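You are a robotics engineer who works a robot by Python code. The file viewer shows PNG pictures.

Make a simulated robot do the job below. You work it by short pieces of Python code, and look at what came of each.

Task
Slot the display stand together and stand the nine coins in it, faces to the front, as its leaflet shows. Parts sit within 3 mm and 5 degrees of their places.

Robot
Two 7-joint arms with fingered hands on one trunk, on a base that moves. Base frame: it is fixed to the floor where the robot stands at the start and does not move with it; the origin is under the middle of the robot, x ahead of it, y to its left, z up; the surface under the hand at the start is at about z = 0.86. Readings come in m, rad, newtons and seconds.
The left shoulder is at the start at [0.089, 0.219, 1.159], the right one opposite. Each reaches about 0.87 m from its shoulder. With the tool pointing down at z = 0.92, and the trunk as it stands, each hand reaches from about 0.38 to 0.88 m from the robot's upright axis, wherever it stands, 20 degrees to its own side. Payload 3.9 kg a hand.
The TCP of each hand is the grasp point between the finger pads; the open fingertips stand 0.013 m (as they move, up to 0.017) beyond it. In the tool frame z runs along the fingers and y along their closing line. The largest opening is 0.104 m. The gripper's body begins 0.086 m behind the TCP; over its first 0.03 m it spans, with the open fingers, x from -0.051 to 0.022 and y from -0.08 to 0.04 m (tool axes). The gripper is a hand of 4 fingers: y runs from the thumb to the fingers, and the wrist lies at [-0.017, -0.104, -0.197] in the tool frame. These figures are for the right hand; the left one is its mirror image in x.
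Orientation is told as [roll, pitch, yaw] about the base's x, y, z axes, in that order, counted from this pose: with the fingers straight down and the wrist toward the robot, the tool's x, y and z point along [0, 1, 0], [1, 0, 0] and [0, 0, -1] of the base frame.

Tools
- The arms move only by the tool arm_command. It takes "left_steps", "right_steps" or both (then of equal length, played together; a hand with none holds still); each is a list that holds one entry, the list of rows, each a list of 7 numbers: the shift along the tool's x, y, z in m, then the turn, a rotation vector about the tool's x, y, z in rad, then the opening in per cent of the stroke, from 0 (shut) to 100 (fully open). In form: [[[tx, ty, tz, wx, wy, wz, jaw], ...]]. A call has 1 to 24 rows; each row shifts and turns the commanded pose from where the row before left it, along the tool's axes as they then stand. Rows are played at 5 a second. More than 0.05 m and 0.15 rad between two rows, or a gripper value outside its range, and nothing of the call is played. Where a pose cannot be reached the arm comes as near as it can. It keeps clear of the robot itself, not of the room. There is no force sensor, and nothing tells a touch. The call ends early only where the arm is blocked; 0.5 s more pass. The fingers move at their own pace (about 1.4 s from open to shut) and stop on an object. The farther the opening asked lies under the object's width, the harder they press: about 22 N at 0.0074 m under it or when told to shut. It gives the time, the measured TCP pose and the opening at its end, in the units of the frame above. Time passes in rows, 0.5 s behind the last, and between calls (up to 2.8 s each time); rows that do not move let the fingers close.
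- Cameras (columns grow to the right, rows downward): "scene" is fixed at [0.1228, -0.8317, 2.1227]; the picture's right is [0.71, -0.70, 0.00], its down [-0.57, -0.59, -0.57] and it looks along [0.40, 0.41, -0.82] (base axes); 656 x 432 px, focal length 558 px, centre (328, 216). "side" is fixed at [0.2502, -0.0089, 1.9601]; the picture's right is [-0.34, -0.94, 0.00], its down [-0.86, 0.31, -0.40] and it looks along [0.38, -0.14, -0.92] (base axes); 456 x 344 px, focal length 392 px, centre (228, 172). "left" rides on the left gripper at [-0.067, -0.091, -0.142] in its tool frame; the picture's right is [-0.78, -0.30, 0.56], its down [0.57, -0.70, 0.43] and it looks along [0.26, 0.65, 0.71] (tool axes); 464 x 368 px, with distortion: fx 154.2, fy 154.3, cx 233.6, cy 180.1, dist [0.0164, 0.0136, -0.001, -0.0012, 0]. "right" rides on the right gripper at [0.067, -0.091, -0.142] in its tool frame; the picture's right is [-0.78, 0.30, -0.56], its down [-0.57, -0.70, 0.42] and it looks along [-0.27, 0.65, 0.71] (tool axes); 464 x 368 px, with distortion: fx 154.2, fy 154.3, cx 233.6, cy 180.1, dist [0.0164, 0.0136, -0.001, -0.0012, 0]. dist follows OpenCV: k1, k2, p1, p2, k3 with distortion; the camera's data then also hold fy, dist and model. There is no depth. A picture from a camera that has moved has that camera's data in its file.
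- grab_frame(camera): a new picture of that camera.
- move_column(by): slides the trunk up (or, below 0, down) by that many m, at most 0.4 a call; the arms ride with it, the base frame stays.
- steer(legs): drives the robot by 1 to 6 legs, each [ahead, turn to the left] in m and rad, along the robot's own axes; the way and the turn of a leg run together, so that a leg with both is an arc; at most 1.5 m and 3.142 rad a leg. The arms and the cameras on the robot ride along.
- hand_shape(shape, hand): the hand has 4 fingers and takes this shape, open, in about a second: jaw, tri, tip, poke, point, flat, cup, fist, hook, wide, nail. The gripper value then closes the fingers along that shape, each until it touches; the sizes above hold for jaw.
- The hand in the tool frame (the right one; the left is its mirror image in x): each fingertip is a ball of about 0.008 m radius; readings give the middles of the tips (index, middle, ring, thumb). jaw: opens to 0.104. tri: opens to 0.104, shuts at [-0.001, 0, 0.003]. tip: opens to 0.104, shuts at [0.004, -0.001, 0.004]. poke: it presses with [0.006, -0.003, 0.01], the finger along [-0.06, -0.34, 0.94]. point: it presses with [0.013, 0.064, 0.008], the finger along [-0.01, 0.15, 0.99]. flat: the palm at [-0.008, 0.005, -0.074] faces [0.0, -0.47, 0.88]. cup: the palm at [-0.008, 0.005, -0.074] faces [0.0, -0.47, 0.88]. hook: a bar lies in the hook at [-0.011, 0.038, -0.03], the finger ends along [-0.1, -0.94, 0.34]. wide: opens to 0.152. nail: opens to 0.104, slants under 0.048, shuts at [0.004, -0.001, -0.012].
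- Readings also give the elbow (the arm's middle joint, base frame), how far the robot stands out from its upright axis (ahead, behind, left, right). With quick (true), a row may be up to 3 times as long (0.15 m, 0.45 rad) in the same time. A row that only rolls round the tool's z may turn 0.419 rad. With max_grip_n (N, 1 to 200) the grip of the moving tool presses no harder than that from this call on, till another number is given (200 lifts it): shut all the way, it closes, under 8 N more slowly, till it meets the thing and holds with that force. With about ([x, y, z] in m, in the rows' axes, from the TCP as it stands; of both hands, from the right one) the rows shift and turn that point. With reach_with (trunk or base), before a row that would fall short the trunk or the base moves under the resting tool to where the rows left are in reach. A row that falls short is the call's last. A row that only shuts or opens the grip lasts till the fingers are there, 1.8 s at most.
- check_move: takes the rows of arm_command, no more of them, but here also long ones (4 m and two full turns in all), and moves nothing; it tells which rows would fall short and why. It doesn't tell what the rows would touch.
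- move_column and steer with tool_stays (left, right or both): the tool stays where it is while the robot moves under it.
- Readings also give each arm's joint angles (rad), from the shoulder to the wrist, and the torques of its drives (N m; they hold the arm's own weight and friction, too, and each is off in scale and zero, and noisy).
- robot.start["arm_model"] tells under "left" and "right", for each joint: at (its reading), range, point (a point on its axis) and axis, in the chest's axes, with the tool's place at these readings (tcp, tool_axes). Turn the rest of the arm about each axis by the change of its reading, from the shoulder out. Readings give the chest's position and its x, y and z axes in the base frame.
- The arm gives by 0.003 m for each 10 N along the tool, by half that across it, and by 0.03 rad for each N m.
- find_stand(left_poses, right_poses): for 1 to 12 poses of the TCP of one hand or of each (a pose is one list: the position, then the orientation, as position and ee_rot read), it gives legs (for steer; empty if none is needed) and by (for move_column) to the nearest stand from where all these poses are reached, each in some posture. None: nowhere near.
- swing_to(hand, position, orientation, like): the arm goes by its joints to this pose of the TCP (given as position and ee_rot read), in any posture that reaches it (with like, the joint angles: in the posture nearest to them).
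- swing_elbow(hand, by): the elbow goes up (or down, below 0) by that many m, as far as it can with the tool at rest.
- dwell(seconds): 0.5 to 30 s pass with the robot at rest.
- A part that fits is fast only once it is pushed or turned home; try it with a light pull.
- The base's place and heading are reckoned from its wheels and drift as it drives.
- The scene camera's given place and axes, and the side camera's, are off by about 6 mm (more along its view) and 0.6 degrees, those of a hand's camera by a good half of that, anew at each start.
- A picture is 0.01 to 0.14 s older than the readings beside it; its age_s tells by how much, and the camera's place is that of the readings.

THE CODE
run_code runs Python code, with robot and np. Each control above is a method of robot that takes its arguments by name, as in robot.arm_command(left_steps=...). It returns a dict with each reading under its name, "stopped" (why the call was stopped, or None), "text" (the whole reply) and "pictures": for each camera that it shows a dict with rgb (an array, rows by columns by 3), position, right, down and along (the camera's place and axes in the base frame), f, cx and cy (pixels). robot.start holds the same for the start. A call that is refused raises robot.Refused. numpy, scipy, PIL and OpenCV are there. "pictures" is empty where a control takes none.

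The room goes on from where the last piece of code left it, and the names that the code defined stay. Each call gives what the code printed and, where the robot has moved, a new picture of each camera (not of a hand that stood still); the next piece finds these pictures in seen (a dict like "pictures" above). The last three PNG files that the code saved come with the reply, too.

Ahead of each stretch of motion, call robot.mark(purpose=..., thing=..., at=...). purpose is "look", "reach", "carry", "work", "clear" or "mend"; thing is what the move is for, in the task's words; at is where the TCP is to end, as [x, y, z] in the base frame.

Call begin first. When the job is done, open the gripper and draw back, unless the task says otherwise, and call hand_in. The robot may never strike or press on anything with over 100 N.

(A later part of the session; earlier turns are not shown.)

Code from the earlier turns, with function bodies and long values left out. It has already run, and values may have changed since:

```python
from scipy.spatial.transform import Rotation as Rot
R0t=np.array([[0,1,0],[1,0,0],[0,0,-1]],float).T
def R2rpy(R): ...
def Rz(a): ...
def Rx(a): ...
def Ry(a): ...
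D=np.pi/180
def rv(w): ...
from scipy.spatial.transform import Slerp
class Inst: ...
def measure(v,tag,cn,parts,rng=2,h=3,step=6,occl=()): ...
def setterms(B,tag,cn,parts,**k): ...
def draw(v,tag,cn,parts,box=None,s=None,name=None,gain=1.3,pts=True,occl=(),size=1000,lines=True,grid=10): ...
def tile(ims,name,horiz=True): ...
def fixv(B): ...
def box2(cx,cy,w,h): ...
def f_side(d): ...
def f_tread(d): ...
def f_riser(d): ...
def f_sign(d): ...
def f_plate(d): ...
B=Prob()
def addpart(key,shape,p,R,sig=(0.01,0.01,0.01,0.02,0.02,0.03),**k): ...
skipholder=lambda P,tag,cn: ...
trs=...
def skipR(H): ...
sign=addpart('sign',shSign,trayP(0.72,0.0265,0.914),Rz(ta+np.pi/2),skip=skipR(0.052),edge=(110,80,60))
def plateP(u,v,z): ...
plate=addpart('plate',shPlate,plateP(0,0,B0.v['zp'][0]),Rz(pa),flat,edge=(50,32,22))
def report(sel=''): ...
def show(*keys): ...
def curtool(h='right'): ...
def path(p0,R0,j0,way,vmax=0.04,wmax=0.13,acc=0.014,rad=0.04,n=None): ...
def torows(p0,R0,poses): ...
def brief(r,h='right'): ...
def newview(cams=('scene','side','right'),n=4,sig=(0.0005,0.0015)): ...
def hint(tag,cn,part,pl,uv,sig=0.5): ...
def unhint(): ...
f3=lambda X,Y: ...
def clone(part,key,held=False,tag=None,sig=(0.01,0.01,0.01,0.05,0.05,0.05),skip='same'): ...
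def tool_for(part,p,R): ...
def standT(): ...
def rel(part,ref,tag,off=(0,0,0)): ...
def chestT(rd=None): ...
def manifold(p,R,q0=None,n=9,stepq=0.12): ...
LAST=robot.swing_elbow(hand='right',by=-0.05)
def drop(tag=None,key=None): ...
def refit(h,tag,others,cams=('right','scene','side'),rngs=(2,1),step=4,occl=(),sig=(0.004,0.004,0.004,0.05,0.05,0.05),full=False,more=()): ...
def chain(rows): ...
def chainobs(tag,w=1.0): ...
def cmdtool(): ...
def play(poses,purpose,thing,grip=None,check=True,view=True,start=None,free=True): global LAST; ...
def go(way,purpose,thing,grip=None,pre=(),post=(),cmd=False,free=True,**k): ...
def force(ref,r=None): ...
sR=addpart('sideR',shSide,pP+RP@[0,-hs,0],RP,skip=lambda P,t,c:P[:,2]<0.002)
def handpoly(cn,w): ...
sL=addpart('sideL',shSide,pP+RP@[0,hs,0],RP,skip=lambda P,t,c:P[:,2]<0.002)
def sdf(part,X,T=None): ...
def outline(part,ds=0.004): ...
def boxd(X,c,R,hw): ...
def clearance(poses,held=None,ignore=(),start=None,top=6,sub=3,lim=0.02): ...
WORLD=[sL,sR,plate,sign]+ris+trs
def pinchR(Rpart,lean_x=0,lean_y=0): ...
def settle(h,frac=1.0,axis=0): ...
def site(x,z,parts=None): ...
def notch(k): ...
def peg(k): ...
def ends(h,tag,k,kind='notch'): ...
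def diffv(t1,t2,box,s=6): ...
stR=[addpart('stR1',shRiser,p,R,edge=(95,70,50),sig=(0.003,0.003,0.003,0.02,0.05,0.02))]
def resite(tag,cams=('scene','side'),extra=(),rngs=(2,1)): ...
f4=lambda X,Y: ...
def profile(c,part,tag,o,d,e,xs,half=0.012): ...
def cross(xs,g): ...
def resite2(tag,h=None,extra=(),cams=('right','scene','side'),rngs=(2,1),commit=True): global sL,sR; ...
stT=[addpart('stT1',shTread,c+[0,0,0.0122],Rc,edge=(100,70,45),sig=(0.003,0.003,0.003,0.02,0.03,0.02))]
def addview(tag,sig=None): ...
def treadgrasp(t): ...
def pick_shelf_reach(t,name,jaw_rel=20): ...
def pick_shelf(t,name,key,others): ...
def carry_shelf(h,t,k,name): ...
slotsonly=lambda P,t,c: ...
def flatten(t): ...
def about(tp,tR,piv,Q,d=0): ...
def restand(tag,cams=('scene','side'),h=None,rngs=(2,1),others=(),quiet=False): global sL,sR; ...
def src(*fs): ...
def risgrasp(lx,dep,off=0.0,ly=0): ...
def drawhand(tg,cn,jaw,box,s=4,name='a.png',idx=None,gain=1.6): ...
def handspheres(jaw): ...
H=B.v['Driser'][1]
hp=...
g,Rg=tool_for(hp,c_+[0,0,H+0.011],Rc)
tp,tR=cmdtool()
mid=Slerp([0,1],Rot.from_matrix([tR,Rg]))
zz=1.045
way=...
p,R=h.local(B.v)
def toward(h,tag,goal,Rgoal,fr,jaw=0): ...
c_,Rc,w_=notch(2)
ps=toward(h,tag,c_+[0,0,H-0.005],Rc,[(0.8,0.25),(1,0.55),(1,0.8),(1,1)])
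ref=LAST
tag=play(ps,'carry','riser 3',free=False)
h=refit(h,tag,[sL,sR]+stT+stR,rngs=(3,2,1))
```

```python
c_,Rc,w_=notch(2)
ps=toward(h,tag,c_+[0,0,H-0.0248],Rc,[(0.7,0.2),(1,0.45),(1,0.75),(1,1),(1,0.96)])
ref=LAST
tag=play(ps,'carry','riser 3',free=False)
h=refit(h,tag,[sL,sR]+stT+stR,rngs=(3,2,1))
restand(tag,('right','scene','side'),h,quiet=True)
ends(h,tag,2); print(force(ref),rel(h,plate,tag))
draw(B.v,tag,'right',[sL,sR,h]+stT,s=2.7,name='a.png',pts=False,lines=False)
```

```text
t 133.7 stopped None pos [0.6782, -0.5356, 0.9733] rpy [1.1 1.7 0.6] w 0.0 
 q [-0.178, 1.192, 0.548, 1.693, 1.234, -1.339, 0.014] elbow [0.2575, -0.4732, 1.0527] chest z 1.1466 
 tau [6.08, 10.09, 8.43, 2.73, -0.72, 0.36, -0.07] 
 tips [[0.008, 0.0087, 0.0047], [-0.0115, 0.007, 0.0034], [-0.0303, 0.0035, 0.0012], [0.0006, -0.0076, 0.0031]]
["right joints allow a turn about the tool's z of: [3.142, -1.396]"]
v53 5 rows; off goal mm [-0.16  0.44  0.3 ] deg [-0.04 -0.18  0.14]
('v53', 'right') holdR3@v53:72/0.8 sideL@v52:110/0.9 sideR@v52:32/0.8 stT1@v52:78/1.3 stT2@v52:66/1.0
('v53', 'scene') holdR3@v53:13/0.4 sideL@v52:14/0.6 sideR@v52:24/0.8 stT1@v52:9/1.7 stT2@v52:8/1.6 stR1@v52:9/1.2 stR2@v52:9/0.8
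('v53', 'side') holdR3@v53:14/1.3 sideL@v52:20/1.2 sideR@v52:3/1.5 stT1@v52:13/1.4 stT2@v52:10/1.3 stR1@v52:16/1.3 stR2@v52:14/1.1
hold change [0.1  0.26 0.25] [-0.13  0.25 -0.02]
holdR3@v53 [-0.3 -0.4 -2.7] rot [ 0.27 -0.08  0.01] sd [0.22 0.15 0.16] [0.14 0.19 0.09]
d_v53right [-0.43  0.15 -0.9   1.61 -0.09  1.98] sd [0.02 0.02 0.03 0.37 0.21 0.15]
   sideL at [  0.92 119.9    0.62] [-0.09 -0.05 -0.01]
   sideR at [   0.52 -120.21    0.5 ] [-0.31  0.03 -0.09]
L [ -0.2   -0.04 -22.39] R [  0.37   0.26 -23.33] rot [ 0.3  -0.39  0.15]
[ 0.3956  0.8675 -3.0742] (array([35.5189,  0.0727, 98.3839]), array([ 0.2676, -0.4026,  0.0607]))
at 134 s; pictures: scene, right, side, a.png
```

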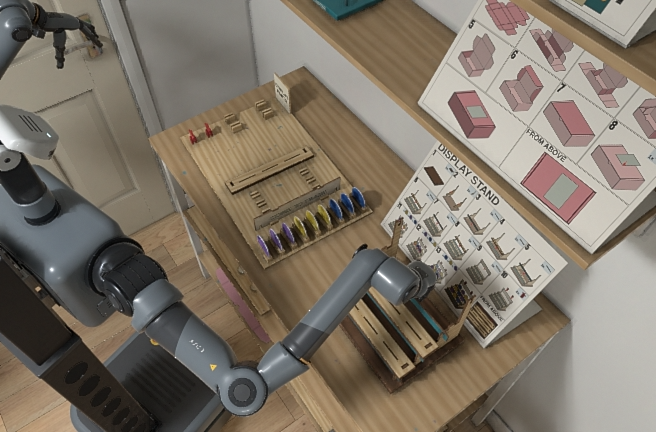

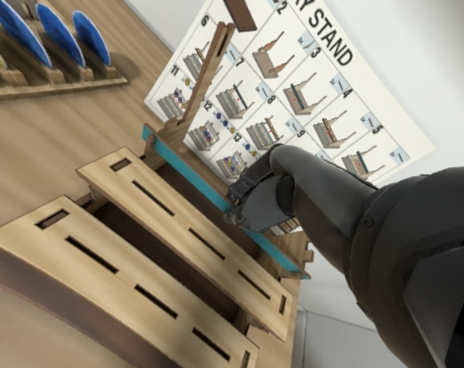

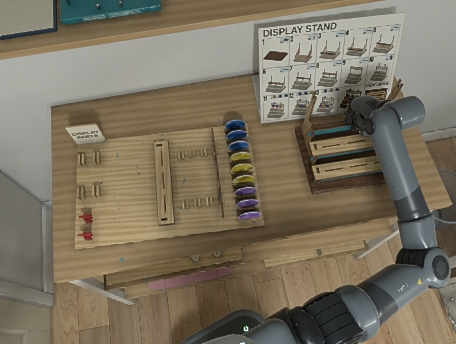

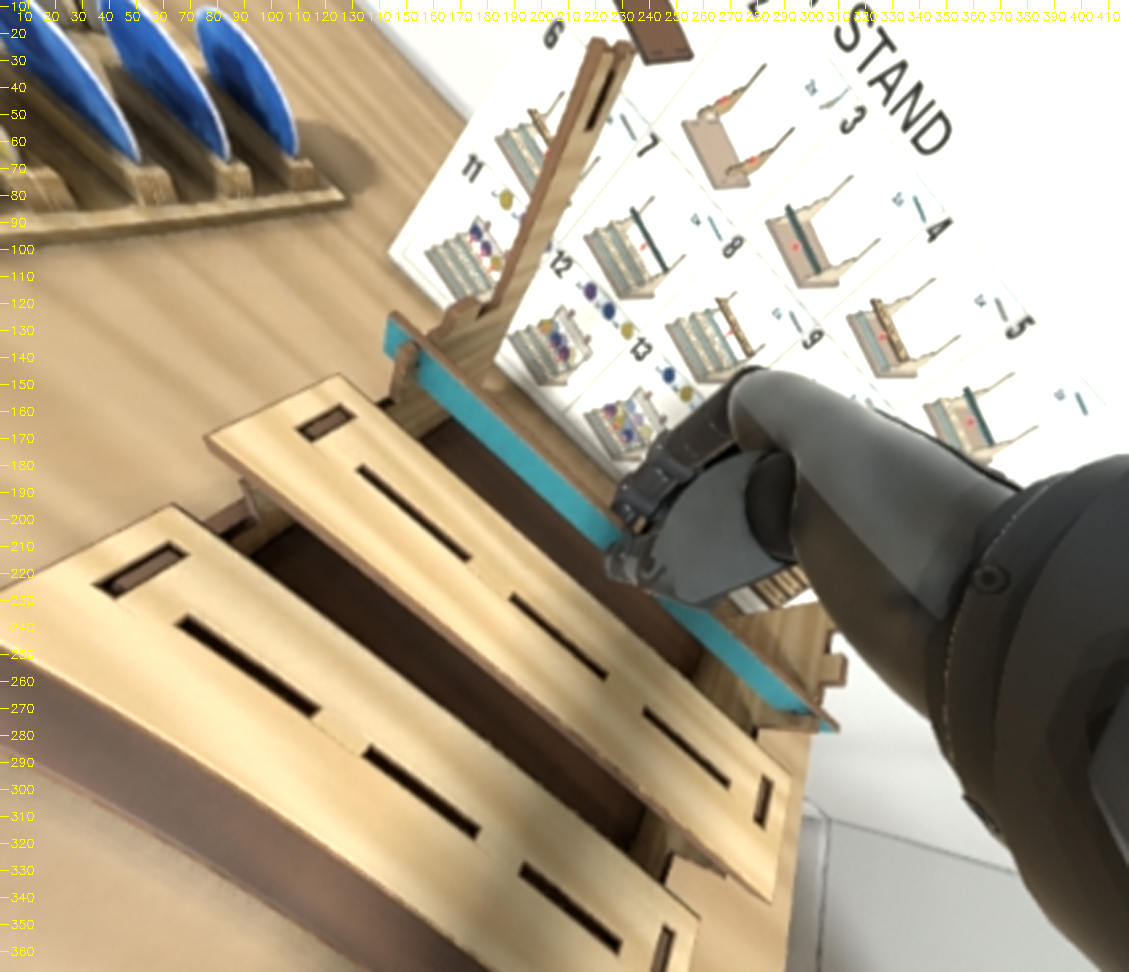

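```python
stR3=clone(h,'stR3',tag=tag); stR.append(stR3); WORLD.append(stR3)
t=trs[2]
g,Rg=treadgrasp(t); pre=g+[0,0,0.025]; print(g,R2rpy(Rg)/D)
tp,tR=cmdtool(); cur=curtool()[0]; u=tp.copy(); u[2]=cur[2]-0.0005
mid=Slerp([0,1],Rot.from_matrix([tR,Rg])); zz=1.035
way=[(np.r_[u[:2]+[-0.012,0],zz-0.01],tR,22),(np.array([0.62,-0.40,zz]),mid(0.15).as_matrix(),30),(np.array([0.66,-0.17,zz-0.01]),mid(0.65).as_matrix(),45),(pre+[-0.005,-0.04,0.055],Rg,50),(pre,Rg,50)]
ps=[(u,tR,0),(u,tR,20)]+path(u,tR,20,way,vmax=0.049,acc=0.016,rad=[0.03,0.08,0.08,0.04,0]); print(len(ps))
clearance(ps[1:],top=8,lim=0.019); clearance([(g,Rg,50)])
```

```text
[0.7382 0.0308 0.8837] [ 4.      0.     82.4638]
20
clear: hand/index0-stR3 4.9@1.0; hand/thumb0-stT2@v53 9.5@0.0
clear: hand/middle0-tray 3.2@0.0; hand/index0-tread3 3.3@0.0; hand/middle0-table 9.9@0.0
at 134 s; pictures: none, as the robot has not moved
```

```python
tag=play(ps,'reach','shelf 3 (top)',start=(tp,tR))
t=clone(trs[2],'tread3b',tag=tag,sig=(0.005,0.005,0.0005,0.002,0.002,0.03)); WORLD.remove(trs[2]); WORLD.append(t)
for rng in (5,3,2,1):
    for cn in ('right','scene','side'): setterms(B,tag,cn,[sign,t],rng=rng,step=5)
    B.solve(free=[t.key,'d_'+tag+'right'])
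print(rel(t,trs[2],tag)); show(t.key,'d_'+tag+'right')
draw(B.v,tag,'right',[sign,t],s=2.5,name='a.png',pts=False)
restand(tag)
```

```text
t 139.1 stopped None pos [0.7373, 0.03, 0.9084] rpy [ 4.3  0.3 82.3] w 0.0509 
 q [0.89, 0.693, -0.639, 1.58, 1.449, -1.335, -0.466] elbow [0.4863, -0.2952, 1.0334] chest z 1.146 
 tau [16.31, 3.9, 9.68, 4.44, -0.55, 0.51, -0.05] 
 tips [[0.0102, 0.033, 0.004], [-0.0108, 0.0336, 0.0035], [-0.0317, 0.034, -0.0009], [0.0002, -0.0338, 0.0031]]
["right joints allow a turn about the tool's z of: [3.665, -1.222]"]
v54 20 rows; off goal mm [-1.46  0.29 -0.25] deg [-0.32  0.36 -0.06]
(array([-0.0257,  0.1212,  0.1507]), array([0.0642, 0.0536, 0.0062]))
tread3b [739.   35.4 880.2] rot [0.06 0.05 0.01] sd [0.17 0.17 0.27] [0.09 0.1  0.09]
d_v54right [-0.23  1.09 -0.03 -1.09 -1.03  0.71] sd [0.22 0.19 0.29 1.63 1.46 1.52]
   sideL at [  0.89 119.85   0.63] [-0.02 -0.    0.03]
   sideR at [   0.58 -120.14    0.48] [-0.17  0.02 -0.12]
   stT1 at [-64.72   0.4   40.91] [ 0.    0.   -0.05]
   stT2 at [-4.53 -0.46 75.88] [ 0.01  0.   -0.06]
   stR1 at [-84.64  -0.87  27.96] [ 0.02 -0.32 -0.46]
   stR2 at [-24.85  -1.04  63.  ] [ 0.03 -0.43 -0.18]
   stR3 at [34.84 -0.11 98.31] [ 0.01 -1.1   0.  ]
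('v54', 'right') tread3b:76/1.0
('v54', 'scene') sign:8/1.0 tread3b:13/0.4 sideL@v54:20/0.6 sideR@v54:17/0.8 stT1@v54:16/0.4 stT2@v54:16/0.5 stR1@v54:16/0.4 stR2@v54:15/0.2 stR3@v54:31/0.4
('v54', 'side') sign:6/0.6 tread3b:17/0.8 sideL@v54:13/0.7 sideR@v54:16/0.5 stT1@v54:16/0.6 stT2@v54:16/0.5 stR1@v54:13/0.9 stR2@v54:15/0.3 stR3@v54:15/0.3
at 139 s; pictures: scene, right, side, a.png
```

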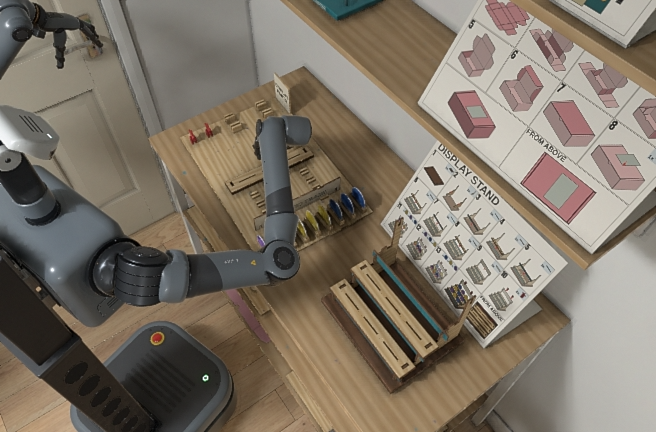

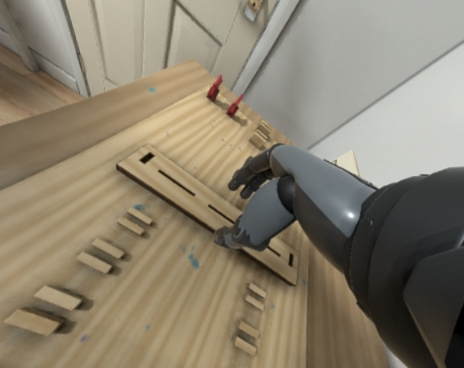

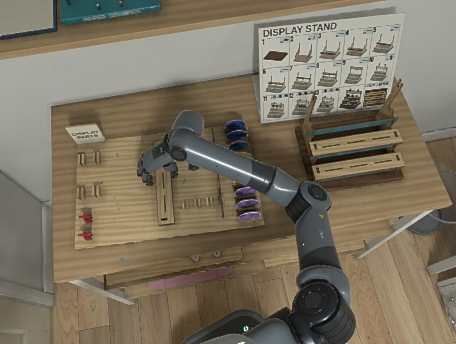

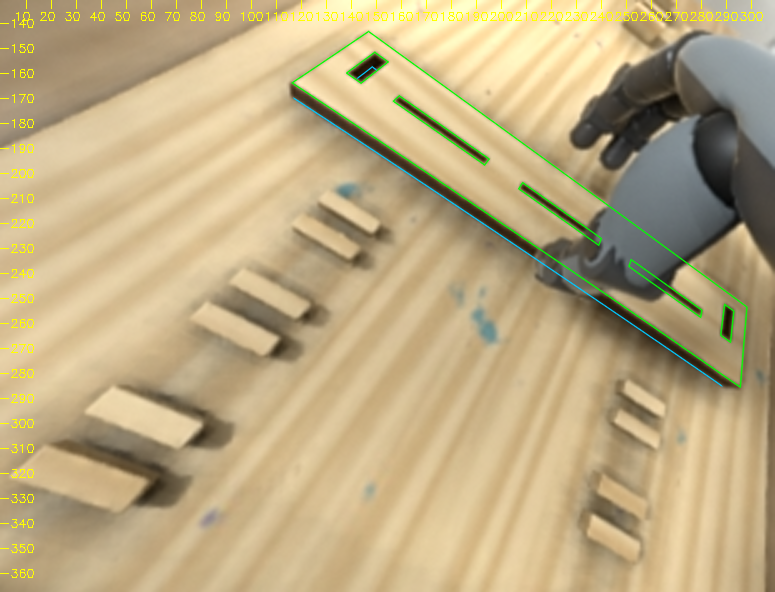

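```python
h,tag=pick_shelf(t,'shelf 3 (top)','holdT3',[sign])
ps,start=carry_shelf(h,t,2,'shelf 3 (top)')
draw(B.v,tag,'right',[h],s=2.5,name='a.png',pts=False)
```

```text
t 141.3 stopped None pos [0.7388, 0.0292, 0.8824] rpy [ 3.8 -0.2 82.4] w 0.0408 
 q [0.855, 0.682, -0.653, 1.564, 1.428, -1.297, -0.503] elbow [0.481, -0.2998, 1.0217] chest z 1.146 
 tau [15.61, 4.02, 9.69, 4.96, -0.48, 0.41, 0.07] 
 tips [[0.0092, 0.0274, 0.0042], [-0.0108, 0.028, 0.0042], [-0.0325, 0.026, -0.0009], [0.0003, -0.0296, 0.0028]]
["right joints allow a turn about the tool's z of: [3.491, -1.222]"]
v55 6 rows; off goal mm [ 0.49 -0.2  -0.54] deg [ 0.03 -0.   -0.06]
('v55', 'right') holdT3@v55:86/0.7
('v55', 'scene') holdT3@v55:13/0.4 sign:9/0.8
('v55', 'side') holdT3@v55:16/0.5 sign:5/0.7
hold change [-0.18 -1.57  0.17] [0.43 0.19 0.1 ]
holdT3@v55 [-0.2  3.2  3.2] rot [ 0.16  0.45 -0.07] sd [0.1  0.07 0.11] [0.08 0.16 0.04]
d_v55right [ 0.19  0.61  0.24 -0.25 -0.38  0.23] sd [0.21 0.22 0.37 1.79 1.74 1.58]
(array([-0.9514, -0.0373, -0.4134]), array([ 0.1391,  0.4345, -0.0817])) [-0.8002 -0.2499  0.228 ] tcp in tread [-3.2627 -0.2257  3.2146]
[ 0.6952 -0.5395  1.0109] [ 3.7112 -0.4836 -5.6635]
23
clear: load-sideL@v54 5.0@20.0; load-sideR@v54 6.7@20.0; load-stR3@v54 18.3@20.0
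at 141 s; pictures: scene, right, side, a.png
```

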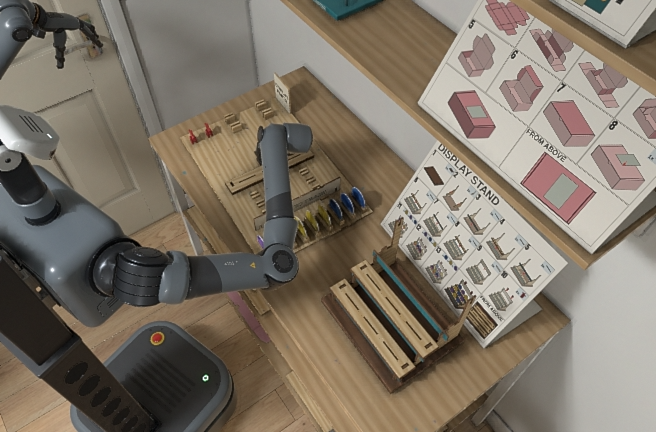

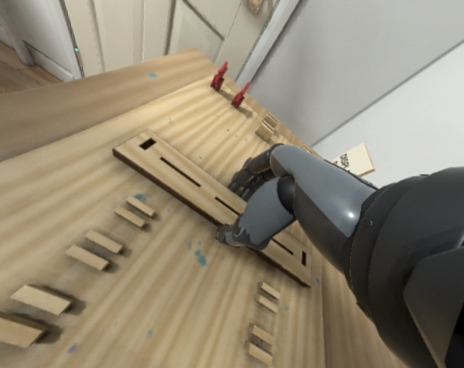

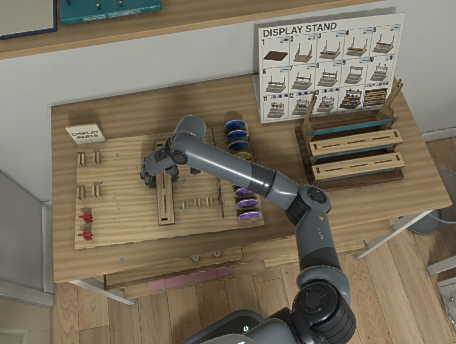

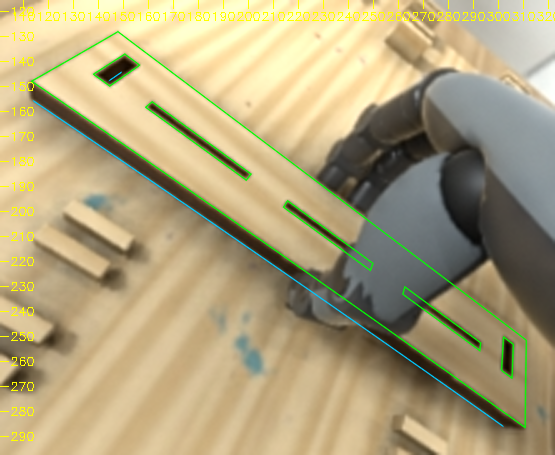

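```python
tag=play(ps,'carry','shelf 3 (top)',start=start)
h=refit(h,tag,[sL,sR]+stT+stR,rngs=(5,3,2,1))
restand(tag,('right','scene','side'),h,quiet=True)
ends(h,tag,2,'peg')
draw(B.v,tag,'right',[sL,sR,h]+stT,s=2.7,name='a.png',pts=False)
```

```text
t 146.5 stopped None pos [0.6943, -0.5396, 1.0089] rpy [ 3.8 -0.4 -5.7] w 0.0378 
 q [-0.119, 1.239, 0.555, 1.663, 1.227, -1.36, 0.141] elbow [0.2727, -0.4783, 1.0635] chest z 1.146 
 tau [7.51, 11.1, 10.57, 3.83, -1.17, 0.69, 0.04] 
 tips [[0.0092, 0.0274, 0.0042], [-0.011, 0.0263, 0.0044], [-0.0325, 0.026, -0.0009], [-0.0007, -0.0285, 0.003]]
["right joints allow a turn about the tool's z of: [2.793, -1.396]"]
v56 24 rows; off goal mm [-0.85 -0.47 -1.88] deg [-0.04  0.12 -0.06]
('v56', 'right') holdT3@v56:128/1.0 sideL@v54:74/1.0 sideR@v54:21/0.7 stT1@v54:82/1.8 stT2@v54:64/2.1 stR3@v54:61/2.8
('v56', 'scene') holdT3@v56:23/1.1 sideL@v54:7/0.5 sideR@v54:23/0.7 stT1@v54:10/0.5 stT2@v54:9/0.7 stR1@v54:10/1.2 stR2@v54:9/0.4 stR3@v54:14/1.2
('v56', 'side') holdT3@v56:26/0.6 sideL@v54:20/0.6 stT1@v54:13/0.5 stT2@v54:12/0.6 stR1@v54:16/0.5 stR2@v54:17/0.3 stR3@v54:19/0.5
hold change [-0.14  1.18  0.56] [-1.01 -0.47 -0.16]
holdT3@v56 [-0.4  4.4  3.8] rot [-0.39 -1.05  0.09] sd [0.06 0.05 0.08] [0.05 0.14 0.03]
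d_v56right [ 0.63  0.13 -0.85 -0.55  1.63 -0.04] sd [0.03 0.04 0.05 0.46 0.28 0.15]
   sideL at [  0.97 119.83   0.63] [ 0.01 -0.01 -0.  ]
   sideR at [   0.37 -120.14    0.62] [-0.18  0.01 -0.17]
L [ 1.46  0.33 16.78] R [-0.11 -0.7  18.7 ] rot [-0.42 -0.73 -0.36]
at 147 s; pictures: scene, right, side, a.png
```

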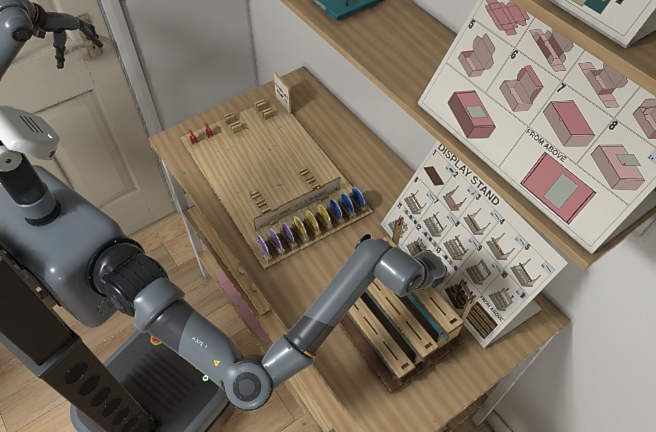

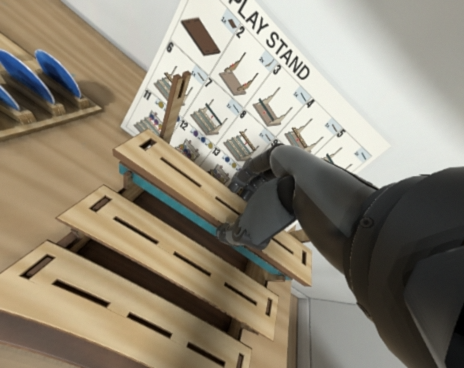

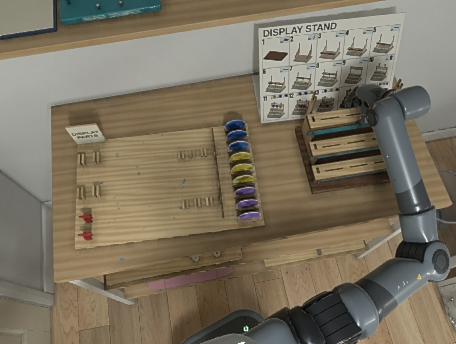

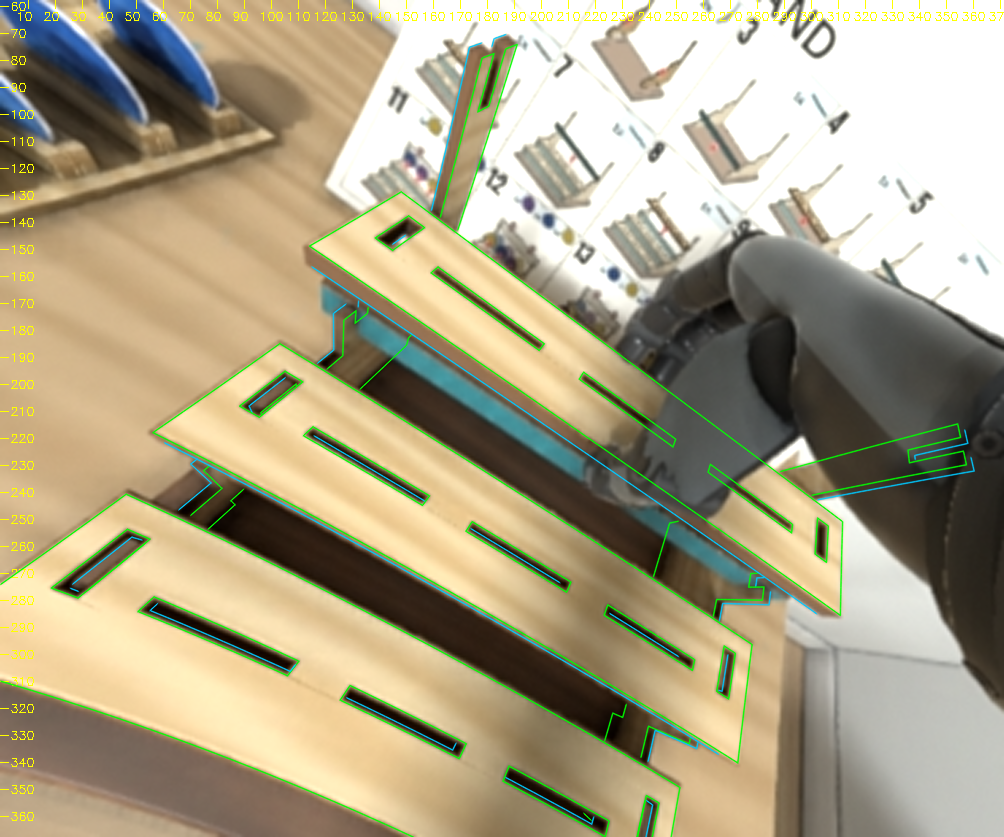

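```python
c_,Rc,_=peg(2); T=B.v['Dtread'][10]
ps=toward(h,tag,c_+Rc@[0,-0.0004,T+0.004],Rc@Rx(-0.4*D)@Ry(-0.35*D),[(0.9,0.2),(1,0.45),(1,0.72),(1,1)])
ref=LAST
tag=play(ps,'carry','shelf 3 (top)',free=False)
h=refit(h,tag,[sL,sR]+stT+stR,rngs=(4,2,1))
restand(tag,('right','scene','side'),h,quiet=True)
ends(h,tag,2,'peg'); print(force(ref))
```

```text
t 147.7 stopped None pos [0.6933, -0.5409, 0.9964] rpy [ 3.8 -0.4 -5.7] w 0.0378 
 q [-0.131, 1.218, 0.548, 1.667, 1.213, -1.339, 0.133] elbow [0.2698, -0.4739, 1.0599] chest z 1.146 
 tau [6.75, 11.2, 10.17, 3.87, -1.21, 0.55, -0.01] 
 tips [[0.0092, 0.0274, 0.0042], [-0.011, 0.0263, 0.0044], [-0.0325, 0.026, -0.0009], [-0.0007, -0.0285, 0.003]]
["right joints allow a turn about the tool's z of: [2.793, -1.396]"]
v57 4 rows; off goal mm [ 0.41 -1.58  0.26] deg [-0.09 -0.41 -0.21]
('v57', 'right') holdT3@v57:126/0.8 sideL@v56:90/1.1 sideR@v56:20/1.4 stT1@v56:83/1.8 stT2@v56:68/2.0 stR3@v56:29/0.7
('v57', 'scene') holdT3@v57:23/1.1 sideL@v56:9/0.9 sideR@v56:22/1.5 stT1@v56:9/0.7 stT2@v56:9/0.7 stR1@v56:10/1.1 stR2@v56:9/0.3 stR3@v56:7/1.4
('v57', 'side') holdT3@v57:26/0.5 sideL@v56:21/1.0 stT1@v56:13/0.6 stT2@v56:12/0.8 stR1@v56:16/0.6 stR2@v56:15/0.2 stR3@v56:10/1.2
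hold change [-0.54 -0.34 -0.37] [ 0.42  0.44 -0.34]
holdT3@v57 [-0.9  4.   3.3] rot [0.41 0.43 0.37] sd [0.06 0.05 0.08] [0.05 0.13 0.03]
d_v57right [ 1.44 -0.73 -0.34 -3.98 -2.8   1.11] sd [0.02 0.03 0.05 0.44 0.26 0.14]
   sideL at [  0.82 119.98   0.73] [ 0.49 -0.02 -0.04]
   sideR at [   0.48 -120.1     0.66] [ 0.28  0.03 -0.13]
L [ 0.52 -0.27  3.84] R [-0.25 -1.24  5.22] rot [-0.27 -0.67 -0.16]
[-0.4161 -0.2362 -0.6628]
at 148 s; pictures: scene, right, side
```

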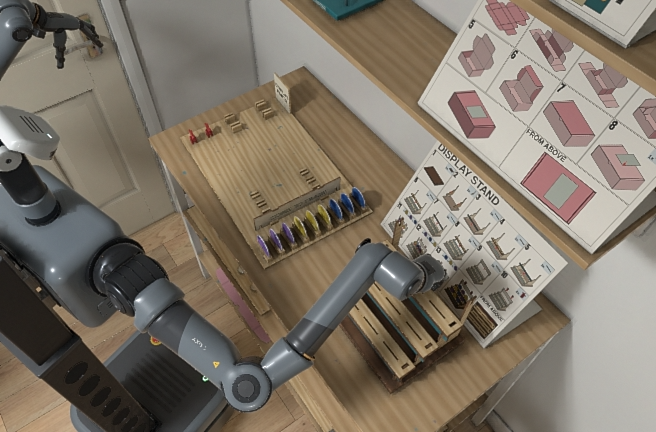

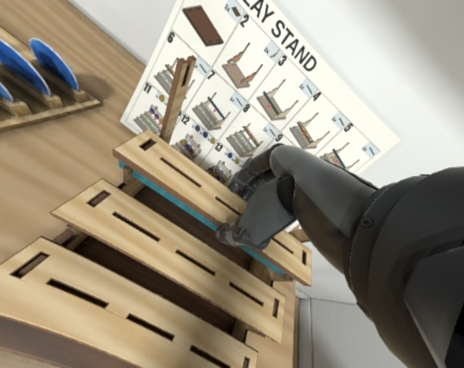

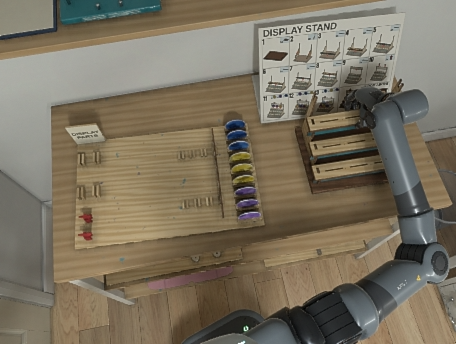

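```python
c_,Rc,_=peg(2); pP,RP=standT(); print((RP.T@(c_-pP)*1000).round(2))
goal=c_+Rc@[0,0.0004,0.0122]
ps=toward(h,tag,goal+[0,0,-0.002],Rc@Ry(-0.35*D),[(0.8,0.45),(1,1),(1,0.86)])
ref=LAST
tag=play(ps,'carry','shelf 3 (top)',free=False)
h=refit(h,tag,[sL,sR]+stT+stR,rngs=(4,2,1))
restand(tag,('right','scene','side'),h,quiet=True)
ends(h,tag,2,'peg'); print(force(ref),rel(h,plate,tag))
draw(B.v,tag,'right',[sL,sR,h]+stT,s=2.7,name='a.png',pts=False,lines=False)
```

```text
[55.48 -0.8  97.95]
t 148.5 stopped None pos [0.6932, -0.5397, 0.9921] rpy [ 4.  -0.2 -5.2] w 0.0379 
 q [-0.127, 1.213, 0.539, 1.663, 1.218, -1.335, 0.126] elbow [0.2697, -0.474, 1.0567] chest z 1.1461 
 tau [5.65, 10.99, 9.04, 3.47, -0.74, 0.08, -0.04] 
 tips [[0.0092, 0.0274, 0.0042], [-0.011, 0.0263, 0.0044], [-0.0325, 0.026, -0.0009], [-0.0007, -0.0285, 0.003]]
["right joints allow a turn about the tool's z of: [2.793, -1.396]"]
v58 3 rows; off goal mm [0.42 0.44 1.6 ] deg [-0.02  0.04  0.4 ]
('v58', 'right') holdT3@v58:133/0.9 sideL@v57:94/1.2 sideR@v57:23/1.8 stT1@v57:80/2.2 stT2@v57:64/2.2 stR3@v57:28/1.0
('v58', 'scene') holdT3@v58:23/1.8 sideL@v57:5/2.2 sideR@v57:20/2.3 stT1@v57:9/0.9 stT2@v57:9/1.5 stR1@v57:9/1.0 stR2@v57:9/0.9 stR3@v57:7/1.4
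('v58', 'side') holdT3@v58:27/1.3 sideL@v57:19/1.4 stT1@v57:13/0.5 stT2@v57:11/0.7 stR1@v57:16/0.3 stR2@v57:14/0.3 stR3@v57:10/1.3
hold change [0.9  0.55 0.47] [-0.84 -0.73  0.73]
holdT3@v58 [0.4 4.6 3.8] rot [-0.67 -0.84 -0.79] sd [0.07 0.05 0.08] [0.06 0.14 0.03]
d_v58right [-1.09  0.11  0.75  7.13  8.31  3.41] sd [0.02 0.03 0.05 0.45 0.27 0.15]
   sideL at [  0.58 119.79   0.67] [-0.43 -0.04 -0.05]
   sideR at [   0.33 -120.02    0.75] [-0.48  0.05 -0.07]
L [ 0.87  0.55 -0.43] R [-0.08 -0.48  0.26] rot [-0.13 -0.71 -0.2 ]
[-1.4165  1.5399 -1.982 ] (array([ 55.5106,   0.6675, 110.9006]), array([-0.1658, -0.7222, -0.2514]))
at 149 s; pictures: scene, right, side, a.png
```

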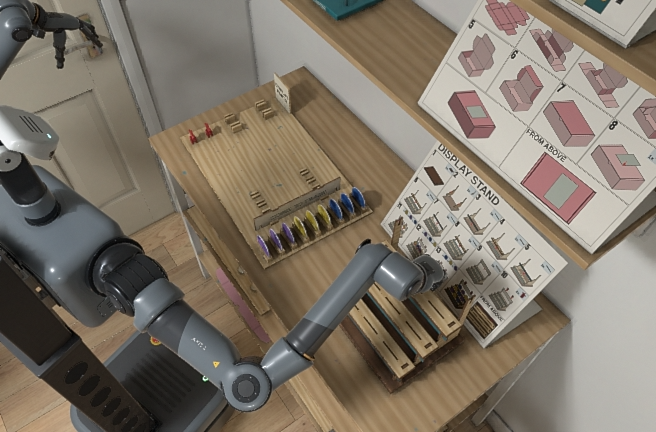

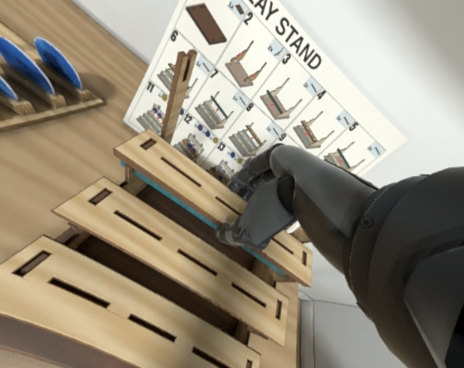

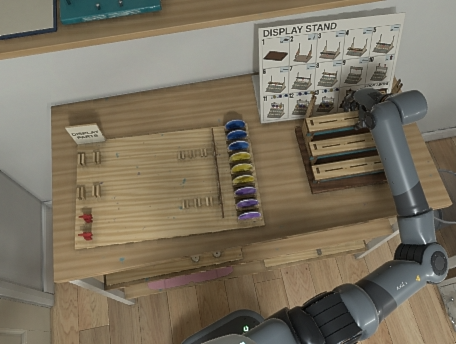

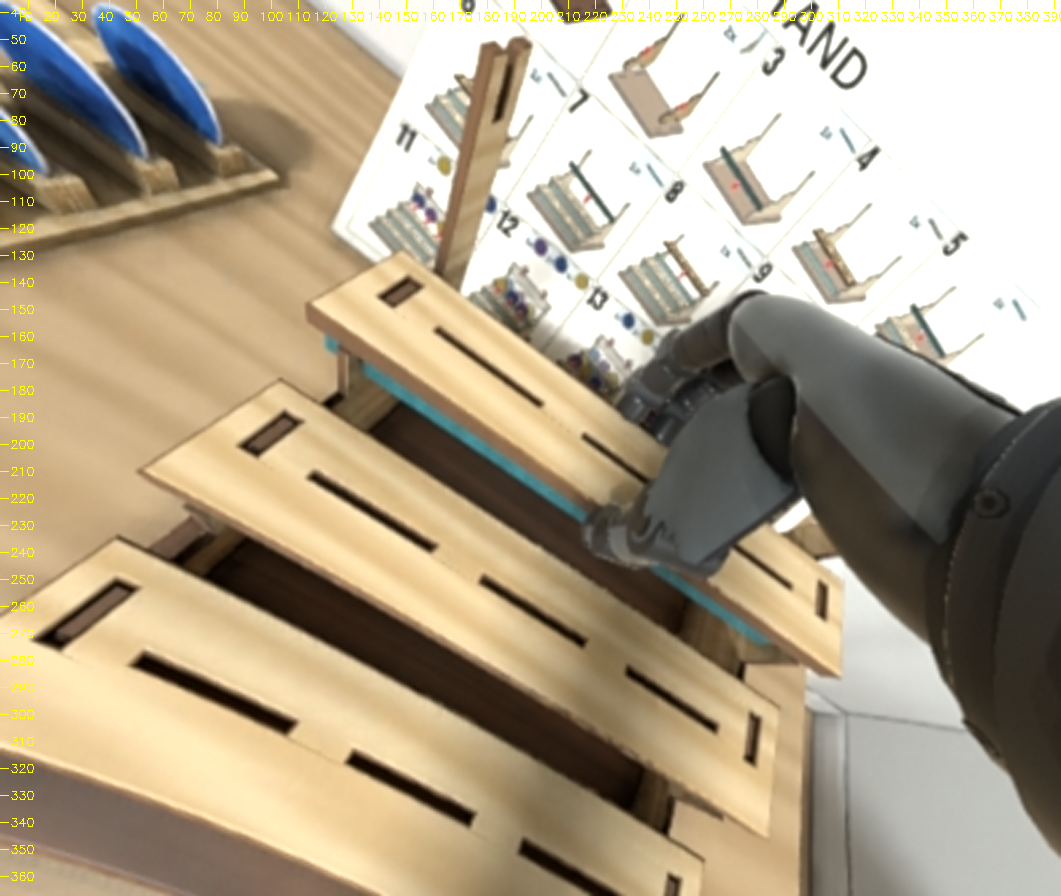

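```python
stT3=clone(h,'stT3',tag=tag,skip=slotsonly); flatten(stT3); stT.append(stT3); WORLD.append(stT3)
def signgrasp(dep=0.007):
    p,R=sign.local(B.v); R=Rz(np.arctan2(R[1,0],R[0,0])); return p+R@[0,0,-dep],pinchR(R,0,0)
g,Rg=signgrasp(); print(g,R2rpy(Rg)/D); clearance([(g,Rg,15)])
pre=g+[0,0,0.03]
tp,tR=cmdtool(); u=tp.copy(); u[2]=curtool()[0][2]-0.0003
mid=Slerp([0,1],Rot.from_matrix([tR,Rg])); zz=1.05
way=[(np.r_[u[:2]+[-0.004,0],zz-0.005],tR,54),(np.array([0.635,-0.45,zz]),mid(0.12).as_matrix(),35),(np.array([0.645,-0.27,zz-0.01]),mid(0.6).as_matrix(),22),(pre+[-0.004,-0.012,0.05],Rg,15),(pre,Rg,15)]
ps=[(u,tR,0),(u,tR,54)]+path(u,tR,54,way,vmax=0.049,acc=0.016,rad=[0.03,0.06,0.08,0.035,0]); print(len(ps))
clearance(ps[1:],top=8,lim=0.019)
c_,Rc,w_=site(B.v['Dside'][13],B.v['Dside'][12]); print(c_,w_)
gs,Rgs=c_+[0,0,0.014-0.007],pinchR(Rc); clearance([(gs,Rgs,15),(gs+[0,0,0.05],Rgs,15)],lim=0.1); manifold(gs,Rgs,n=3)
```

```text
[ 0.7046 -0.1286  0.9152] [-0.1689 -2.1    87.036 ]
clear: hand/thumb1-coins 2.8@0.0; hand/index0-sign 4.3@0.0
20
clear: hand/index0-stT3 5.8@0.0; hand/thumb0-stR3@v58 14.6@0.0; hand/index0-sign 15.2@18.0; hand/thumb0-coins 17.3@18.0
[ 0.7308 -0.5441  1.0781] 0.23968162447427613
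clear: hand/palme-stR2@v58 20.3@0.0; hand/palm2-stR3@v58 31.8@1.0; hand/palme-stR1@v58 43.6@0.0; hand/palm0-shelf 50.3@1.0; hand/palme-sideR@v58 54.2@1.0; hand/cam0-sideL@v58 84.7@0.0
elbow z 1.055 margin 0.32 [ 0.44  1.09  0.51  1.46  0.92 -1.68 -0.11]
elbow z 1.071 margin 0.42 [ 0.34  1.19  0.46  1.47  1.06 -1.59 -0.05]
elbow z 1.094 margin 0.52 [ 0.24  1.31  0.42  1.48  1.2  -1.49 -0.  ]
elbow z 1.150 margin 0.74 [ 0.02  1.55  0.37  1.47  1.47 -1.27  0.05]
elbow z 1.180 margin 0.84 [-0.11  1.66  0.38  1.47  1.59 -1.17  0.06]
elbow z 1.204 margin 0.82 [-0.26  1.75  0.44  1.45  1.7  -1.09  0.05]
at 149 s; pictures: none, as the robot has not moved
```

```python
tag=play(ps,'reach','sign',start=(tp,tR))
t=clone(sign,'signb',tag=tag,sig=(0.002,0.002,0.0003,0.002,0.02,0.005)); WORLD.remove(sign); WORLD.append(t)
for rng in (4,2,1):
    for cn in ('right','scene','side'): setterms(B,tag,cn,[t],rng=rng,step=4)
    B.solve(free=[t.key,'d_'+tag+'right'])
print(rel(t,sign,tag)); show(t.key,'d_'+tag+'right')
draw(B.v,tag,'right',[t],s=3.5,name='a.png',pts=False)
restand(tag)
```

```text
t 153.9 stopped None pos [0.7027, -0.1291, 0.9439] rpy [-0.1 -2.  86.9] w 0.0164 
 q [0.56, 0.984, -0.25, 1.834, 1.649, -1.489, -0.709] elbow [0.4134, -0.394, 1.0295] chest z 1.1464 
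 tau [12.7, 6.51, 10.02, 4.12, -0.29, 0.42, 0.09] 
 tips [[0.0083, 0.0164, 0.0037], [-0.0111, 0.0171, 0.0044], [-0.0313, 0.0163, 0.0003], [-0.0001, -0.0158, 0.0032]]
["right joints allow a turn about the tool's z of: [3.316, -2.443]"]
v59 20 rows; off goal mm [-1.18  1.62 -2.11] deg [ 0.02  0.38 -0.14]
(array([-0.2276,  0.0776, -0.521 ]), array([-0.0742, -0.1762,  0.125 ]))
signb [ 704.5 -128.8  921.7] rot [-0.07 -0.18  0.13] sd [0.37 0.28 0.26] [0.1  0.29 0.11]
d_v59right [-0.71 -0.3  -0.75 -0.35 -0.28  0.82] sd [0.42 0.33 0.34 1.77 1.66 1.62]
   sideL at [  0.27 119.82   0.51] [-0.06  0.    0.04]
   sideR at [  -0.06 -120.06    0.45] [-0.18  0.03 -0.15]
   stT1 at [-64.88   0.61  40.73] [-0.    0.   -0.07]
   stT2 at [-4.69 -0.27 75.75] [ 0.    0.   -0.12]
   stT3 at [ 55.29   0.22 110.9 ] [ 0.01  0.   -0.06]
   stR1 at [-84.97  -1.1   27.75] [ 0.03 -0.37 -0.53]
   stR2 at [-24.96  -1.57  62.89] [ 0.02 -0.29 -0.18]
   stR3 at [34.96 -0.21 98.27] [ 0.02 -0.42 -0.11]
('v59', 'right') signb:42/0.4
('v59', 'scene') signb:8/0.7 sideL@v59:18/0.7 sideR@v59:21/0.8 stT1@v59:16/0.4 stT2@v59:16/0.4 stT3@v59:16/0.5 stR1@v59:16/0.6 stR2@v59:15/0.2 stR3@v59:16/0.3
('v59', 'side') signb:6/1.0 sideL@v59:9/0.6 sideR@v59:15/0.9 stT1@v59:10/0.6 stT2@v59:13/0.4 stT3@v59:16/0.6 stR1@v59:9/0.7 stR2@v59:12/0.4 stR3@v59:15/0.3
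at 154 s; pictures: scene, right, side, a.png
```

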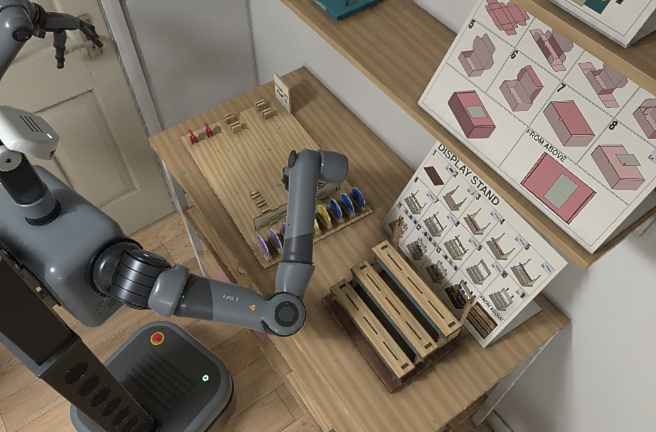

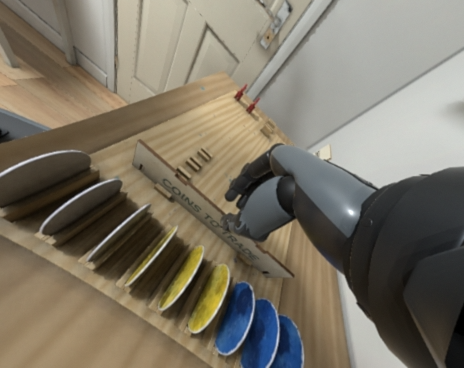

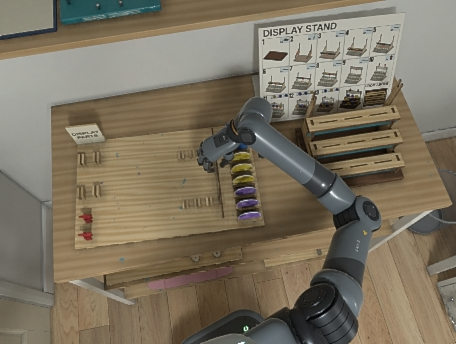

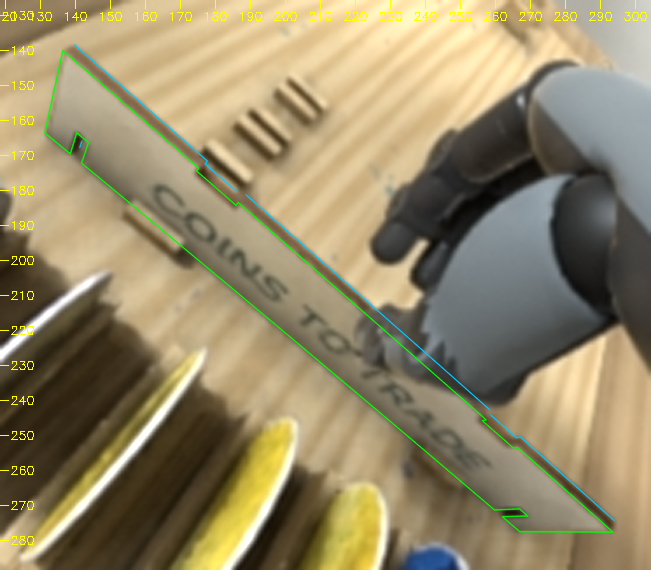

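```python
sign=t
g,Rg=signgrasp(); tp,tR=curtool(); print((g-tp)*1000)
ps=path(tp,tR,15,[(g+[0,0,0.014],Rg,15),(g,Rg,15)],vmax=0.012,acc=0.005,rad=0.005)
ref=LAST
tag=play(ps+[(g,Rg,0)],'reach','sign',free=False)
h=clone(sign,'holdS',held=True,tag=tag)
h=refit(h,tag,[],rngs=(4,3,2,1),step=4)
tp,tR=curtool(); p,R=h.T(B.v,tag); print(rel(h,sign,tag),force(ref),'tcp in sign',R.T@(tp-p)*1000)
p,R=h.local(B.v); print((p*1000).round(1),(Rot.from_matrix(R0t@R).as_rotvec()/D).round(1))
draw(B.v,tag,'right',[h],s=4.5,name='a.png',pts=False)
```

```text
[  0.3645  -1.4643 -29.149 ]
t 156.2 stopped None pos [0.7043, -0.1302, 0.9155] rpy [-0.7 -1.9 87.3] w 0.0 
 q [0.517, 0.969, -0.269, 1.827, 1.614, -1.447, -0.759] elbow [0.4079, -0.3966, 1.018] chest z 1.1463 
 tau [12.74, 5.76, 9.47, 3.88, -0.34, 0.42, -0.04] 
 tips [[0.008, 0.0093, 0.0044], [-0.0112, 0.0071, 0.004], [-0.0306, 0.0051, 0.0011], [0.0004, -0.0082, 0.0033]]
["right joints allow a turn about the tool's z of: [2.269, -2.618]"]
v60 6 rows; off goal mm [-1.83  0.04  0.96] deg [-0.09 -0.42  0.1 ]
('v60', 'right') holdS@v60:49/0.5
('v60', 'scene') holdS@v60:8/0.7
('v60', 'side') holdS@v60:7/0.4
hold change [ 2.21 -0.17  0.6 ] [ 0.33 -0.03  0.05]
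holdS@v60 [ 0.3  0.1 -5.4] rot [-0.08  0.32 -0.05] sd [0.32 0.21 0.24] [0.16 0.29 0.13]
d_v60right [-1.86 -0.59  0.91 -0.05 -0.29  0.52] sd [0.44 0.36 0.53 1.79 1.75 1.67]
(array([-0.7582,  0.2122, -1.5403]), array([-0.0942,  0.311 , -0.0845])) [ 0.6029  0.545  -1.5472] tcp in sign [ 0.1731 -0.3574 -5.4139]
[ 0.3  0.1 -5.4] [ 0.5  2.2 -9.4]
at 156 s; pictures: scene, right, side, a.png
```

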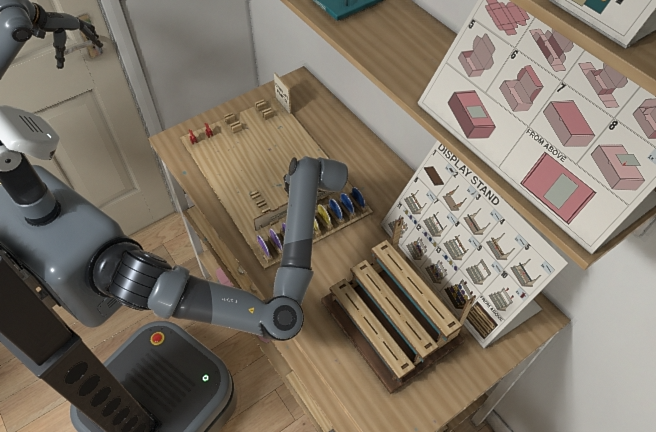

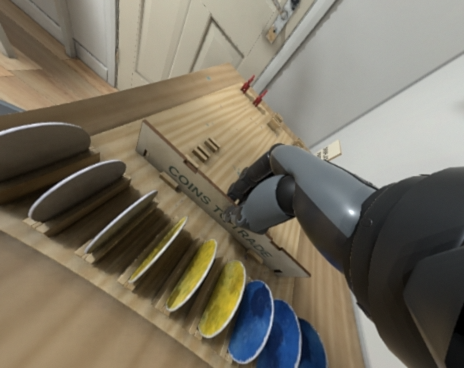

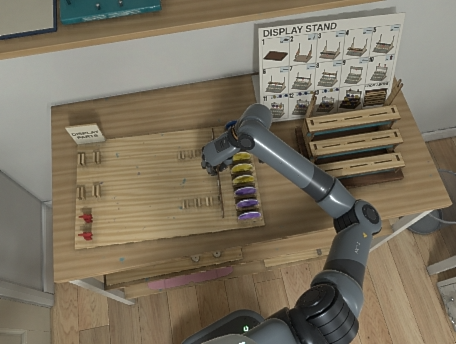

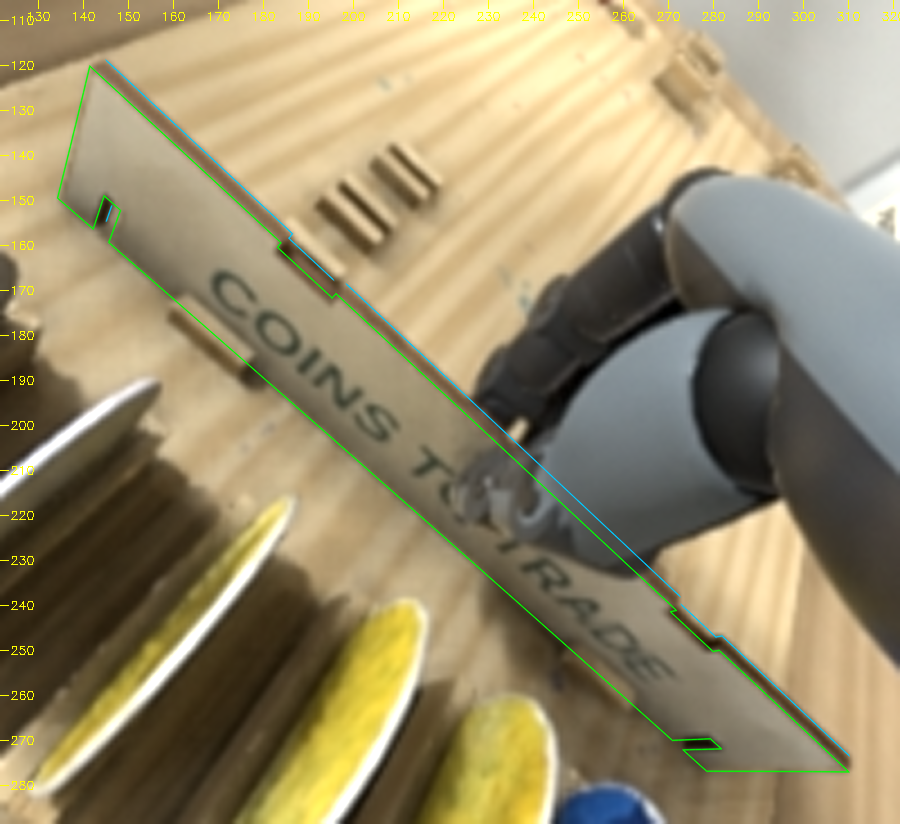

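```python
WORLD.remove(sign); HS=B.v['Dsign'][1]
hp=addpart('holdS@pred',h.shape,np.array([0.0,0,-0.0058]),R0t.T@rv(np.array([-0.7,0.3,-10.5])*D),held=True,edge=h.edge,skip=None)
def signsite(): return site(B.v['Dside'][13],B.v['Dside'][12])
c_,Rc,w_=signsite()
g,Rg=tool_for(hp,c_+[0,0,HS+0.012],Rc); print(g,R2rpy(Rg)/D)
tp,tR=cmdtool(); mid=Slerp([0,1],Rot.from_matrix([tR,Rg])); zz=1.15
pre=[(tp+[0,0,0.004],tR,0),(tp+[0,0,0.014],tR,0)]
way=[(tp+[-0.004,0.0,0.125],tR,0),(np.array([0.645,-0.30,zz-0.02]),mid(0.7).as_matrix(),0),(g+Rc@[-0.025,0.03,0.025],Rg,0),(g,Rg,0)]
ps=pre+path(*pre[-1],way,vmax=0.047,acc=0.014,rad=[0.045,0.08,0.03,0]); print(len(ps))
clearance([(a,b,4) for a,b,_ in ps[2:]],held=hp,top=8,lim=0.06)
```

```text
[ 0.7303 -0.5451  1.1358] [ 0.6687 -0.3623  0.6317]
22
clear: load-sideL@v59 11.8@19.0; load-sideR@v59 12.0@19.0; hand/thumb0-coins 17.1@0.0; hand/palme-stR1@v59 20.0@9.3; hand/palme-stR2@v59 20.0@5.7; hand/palme-sideL@v59 20.0@12.3; hand/palme-stR3@v59 20.8@0.0; load-tray 23.6@0.0
at 156 s; pictures: none, as the robot has not moved
```

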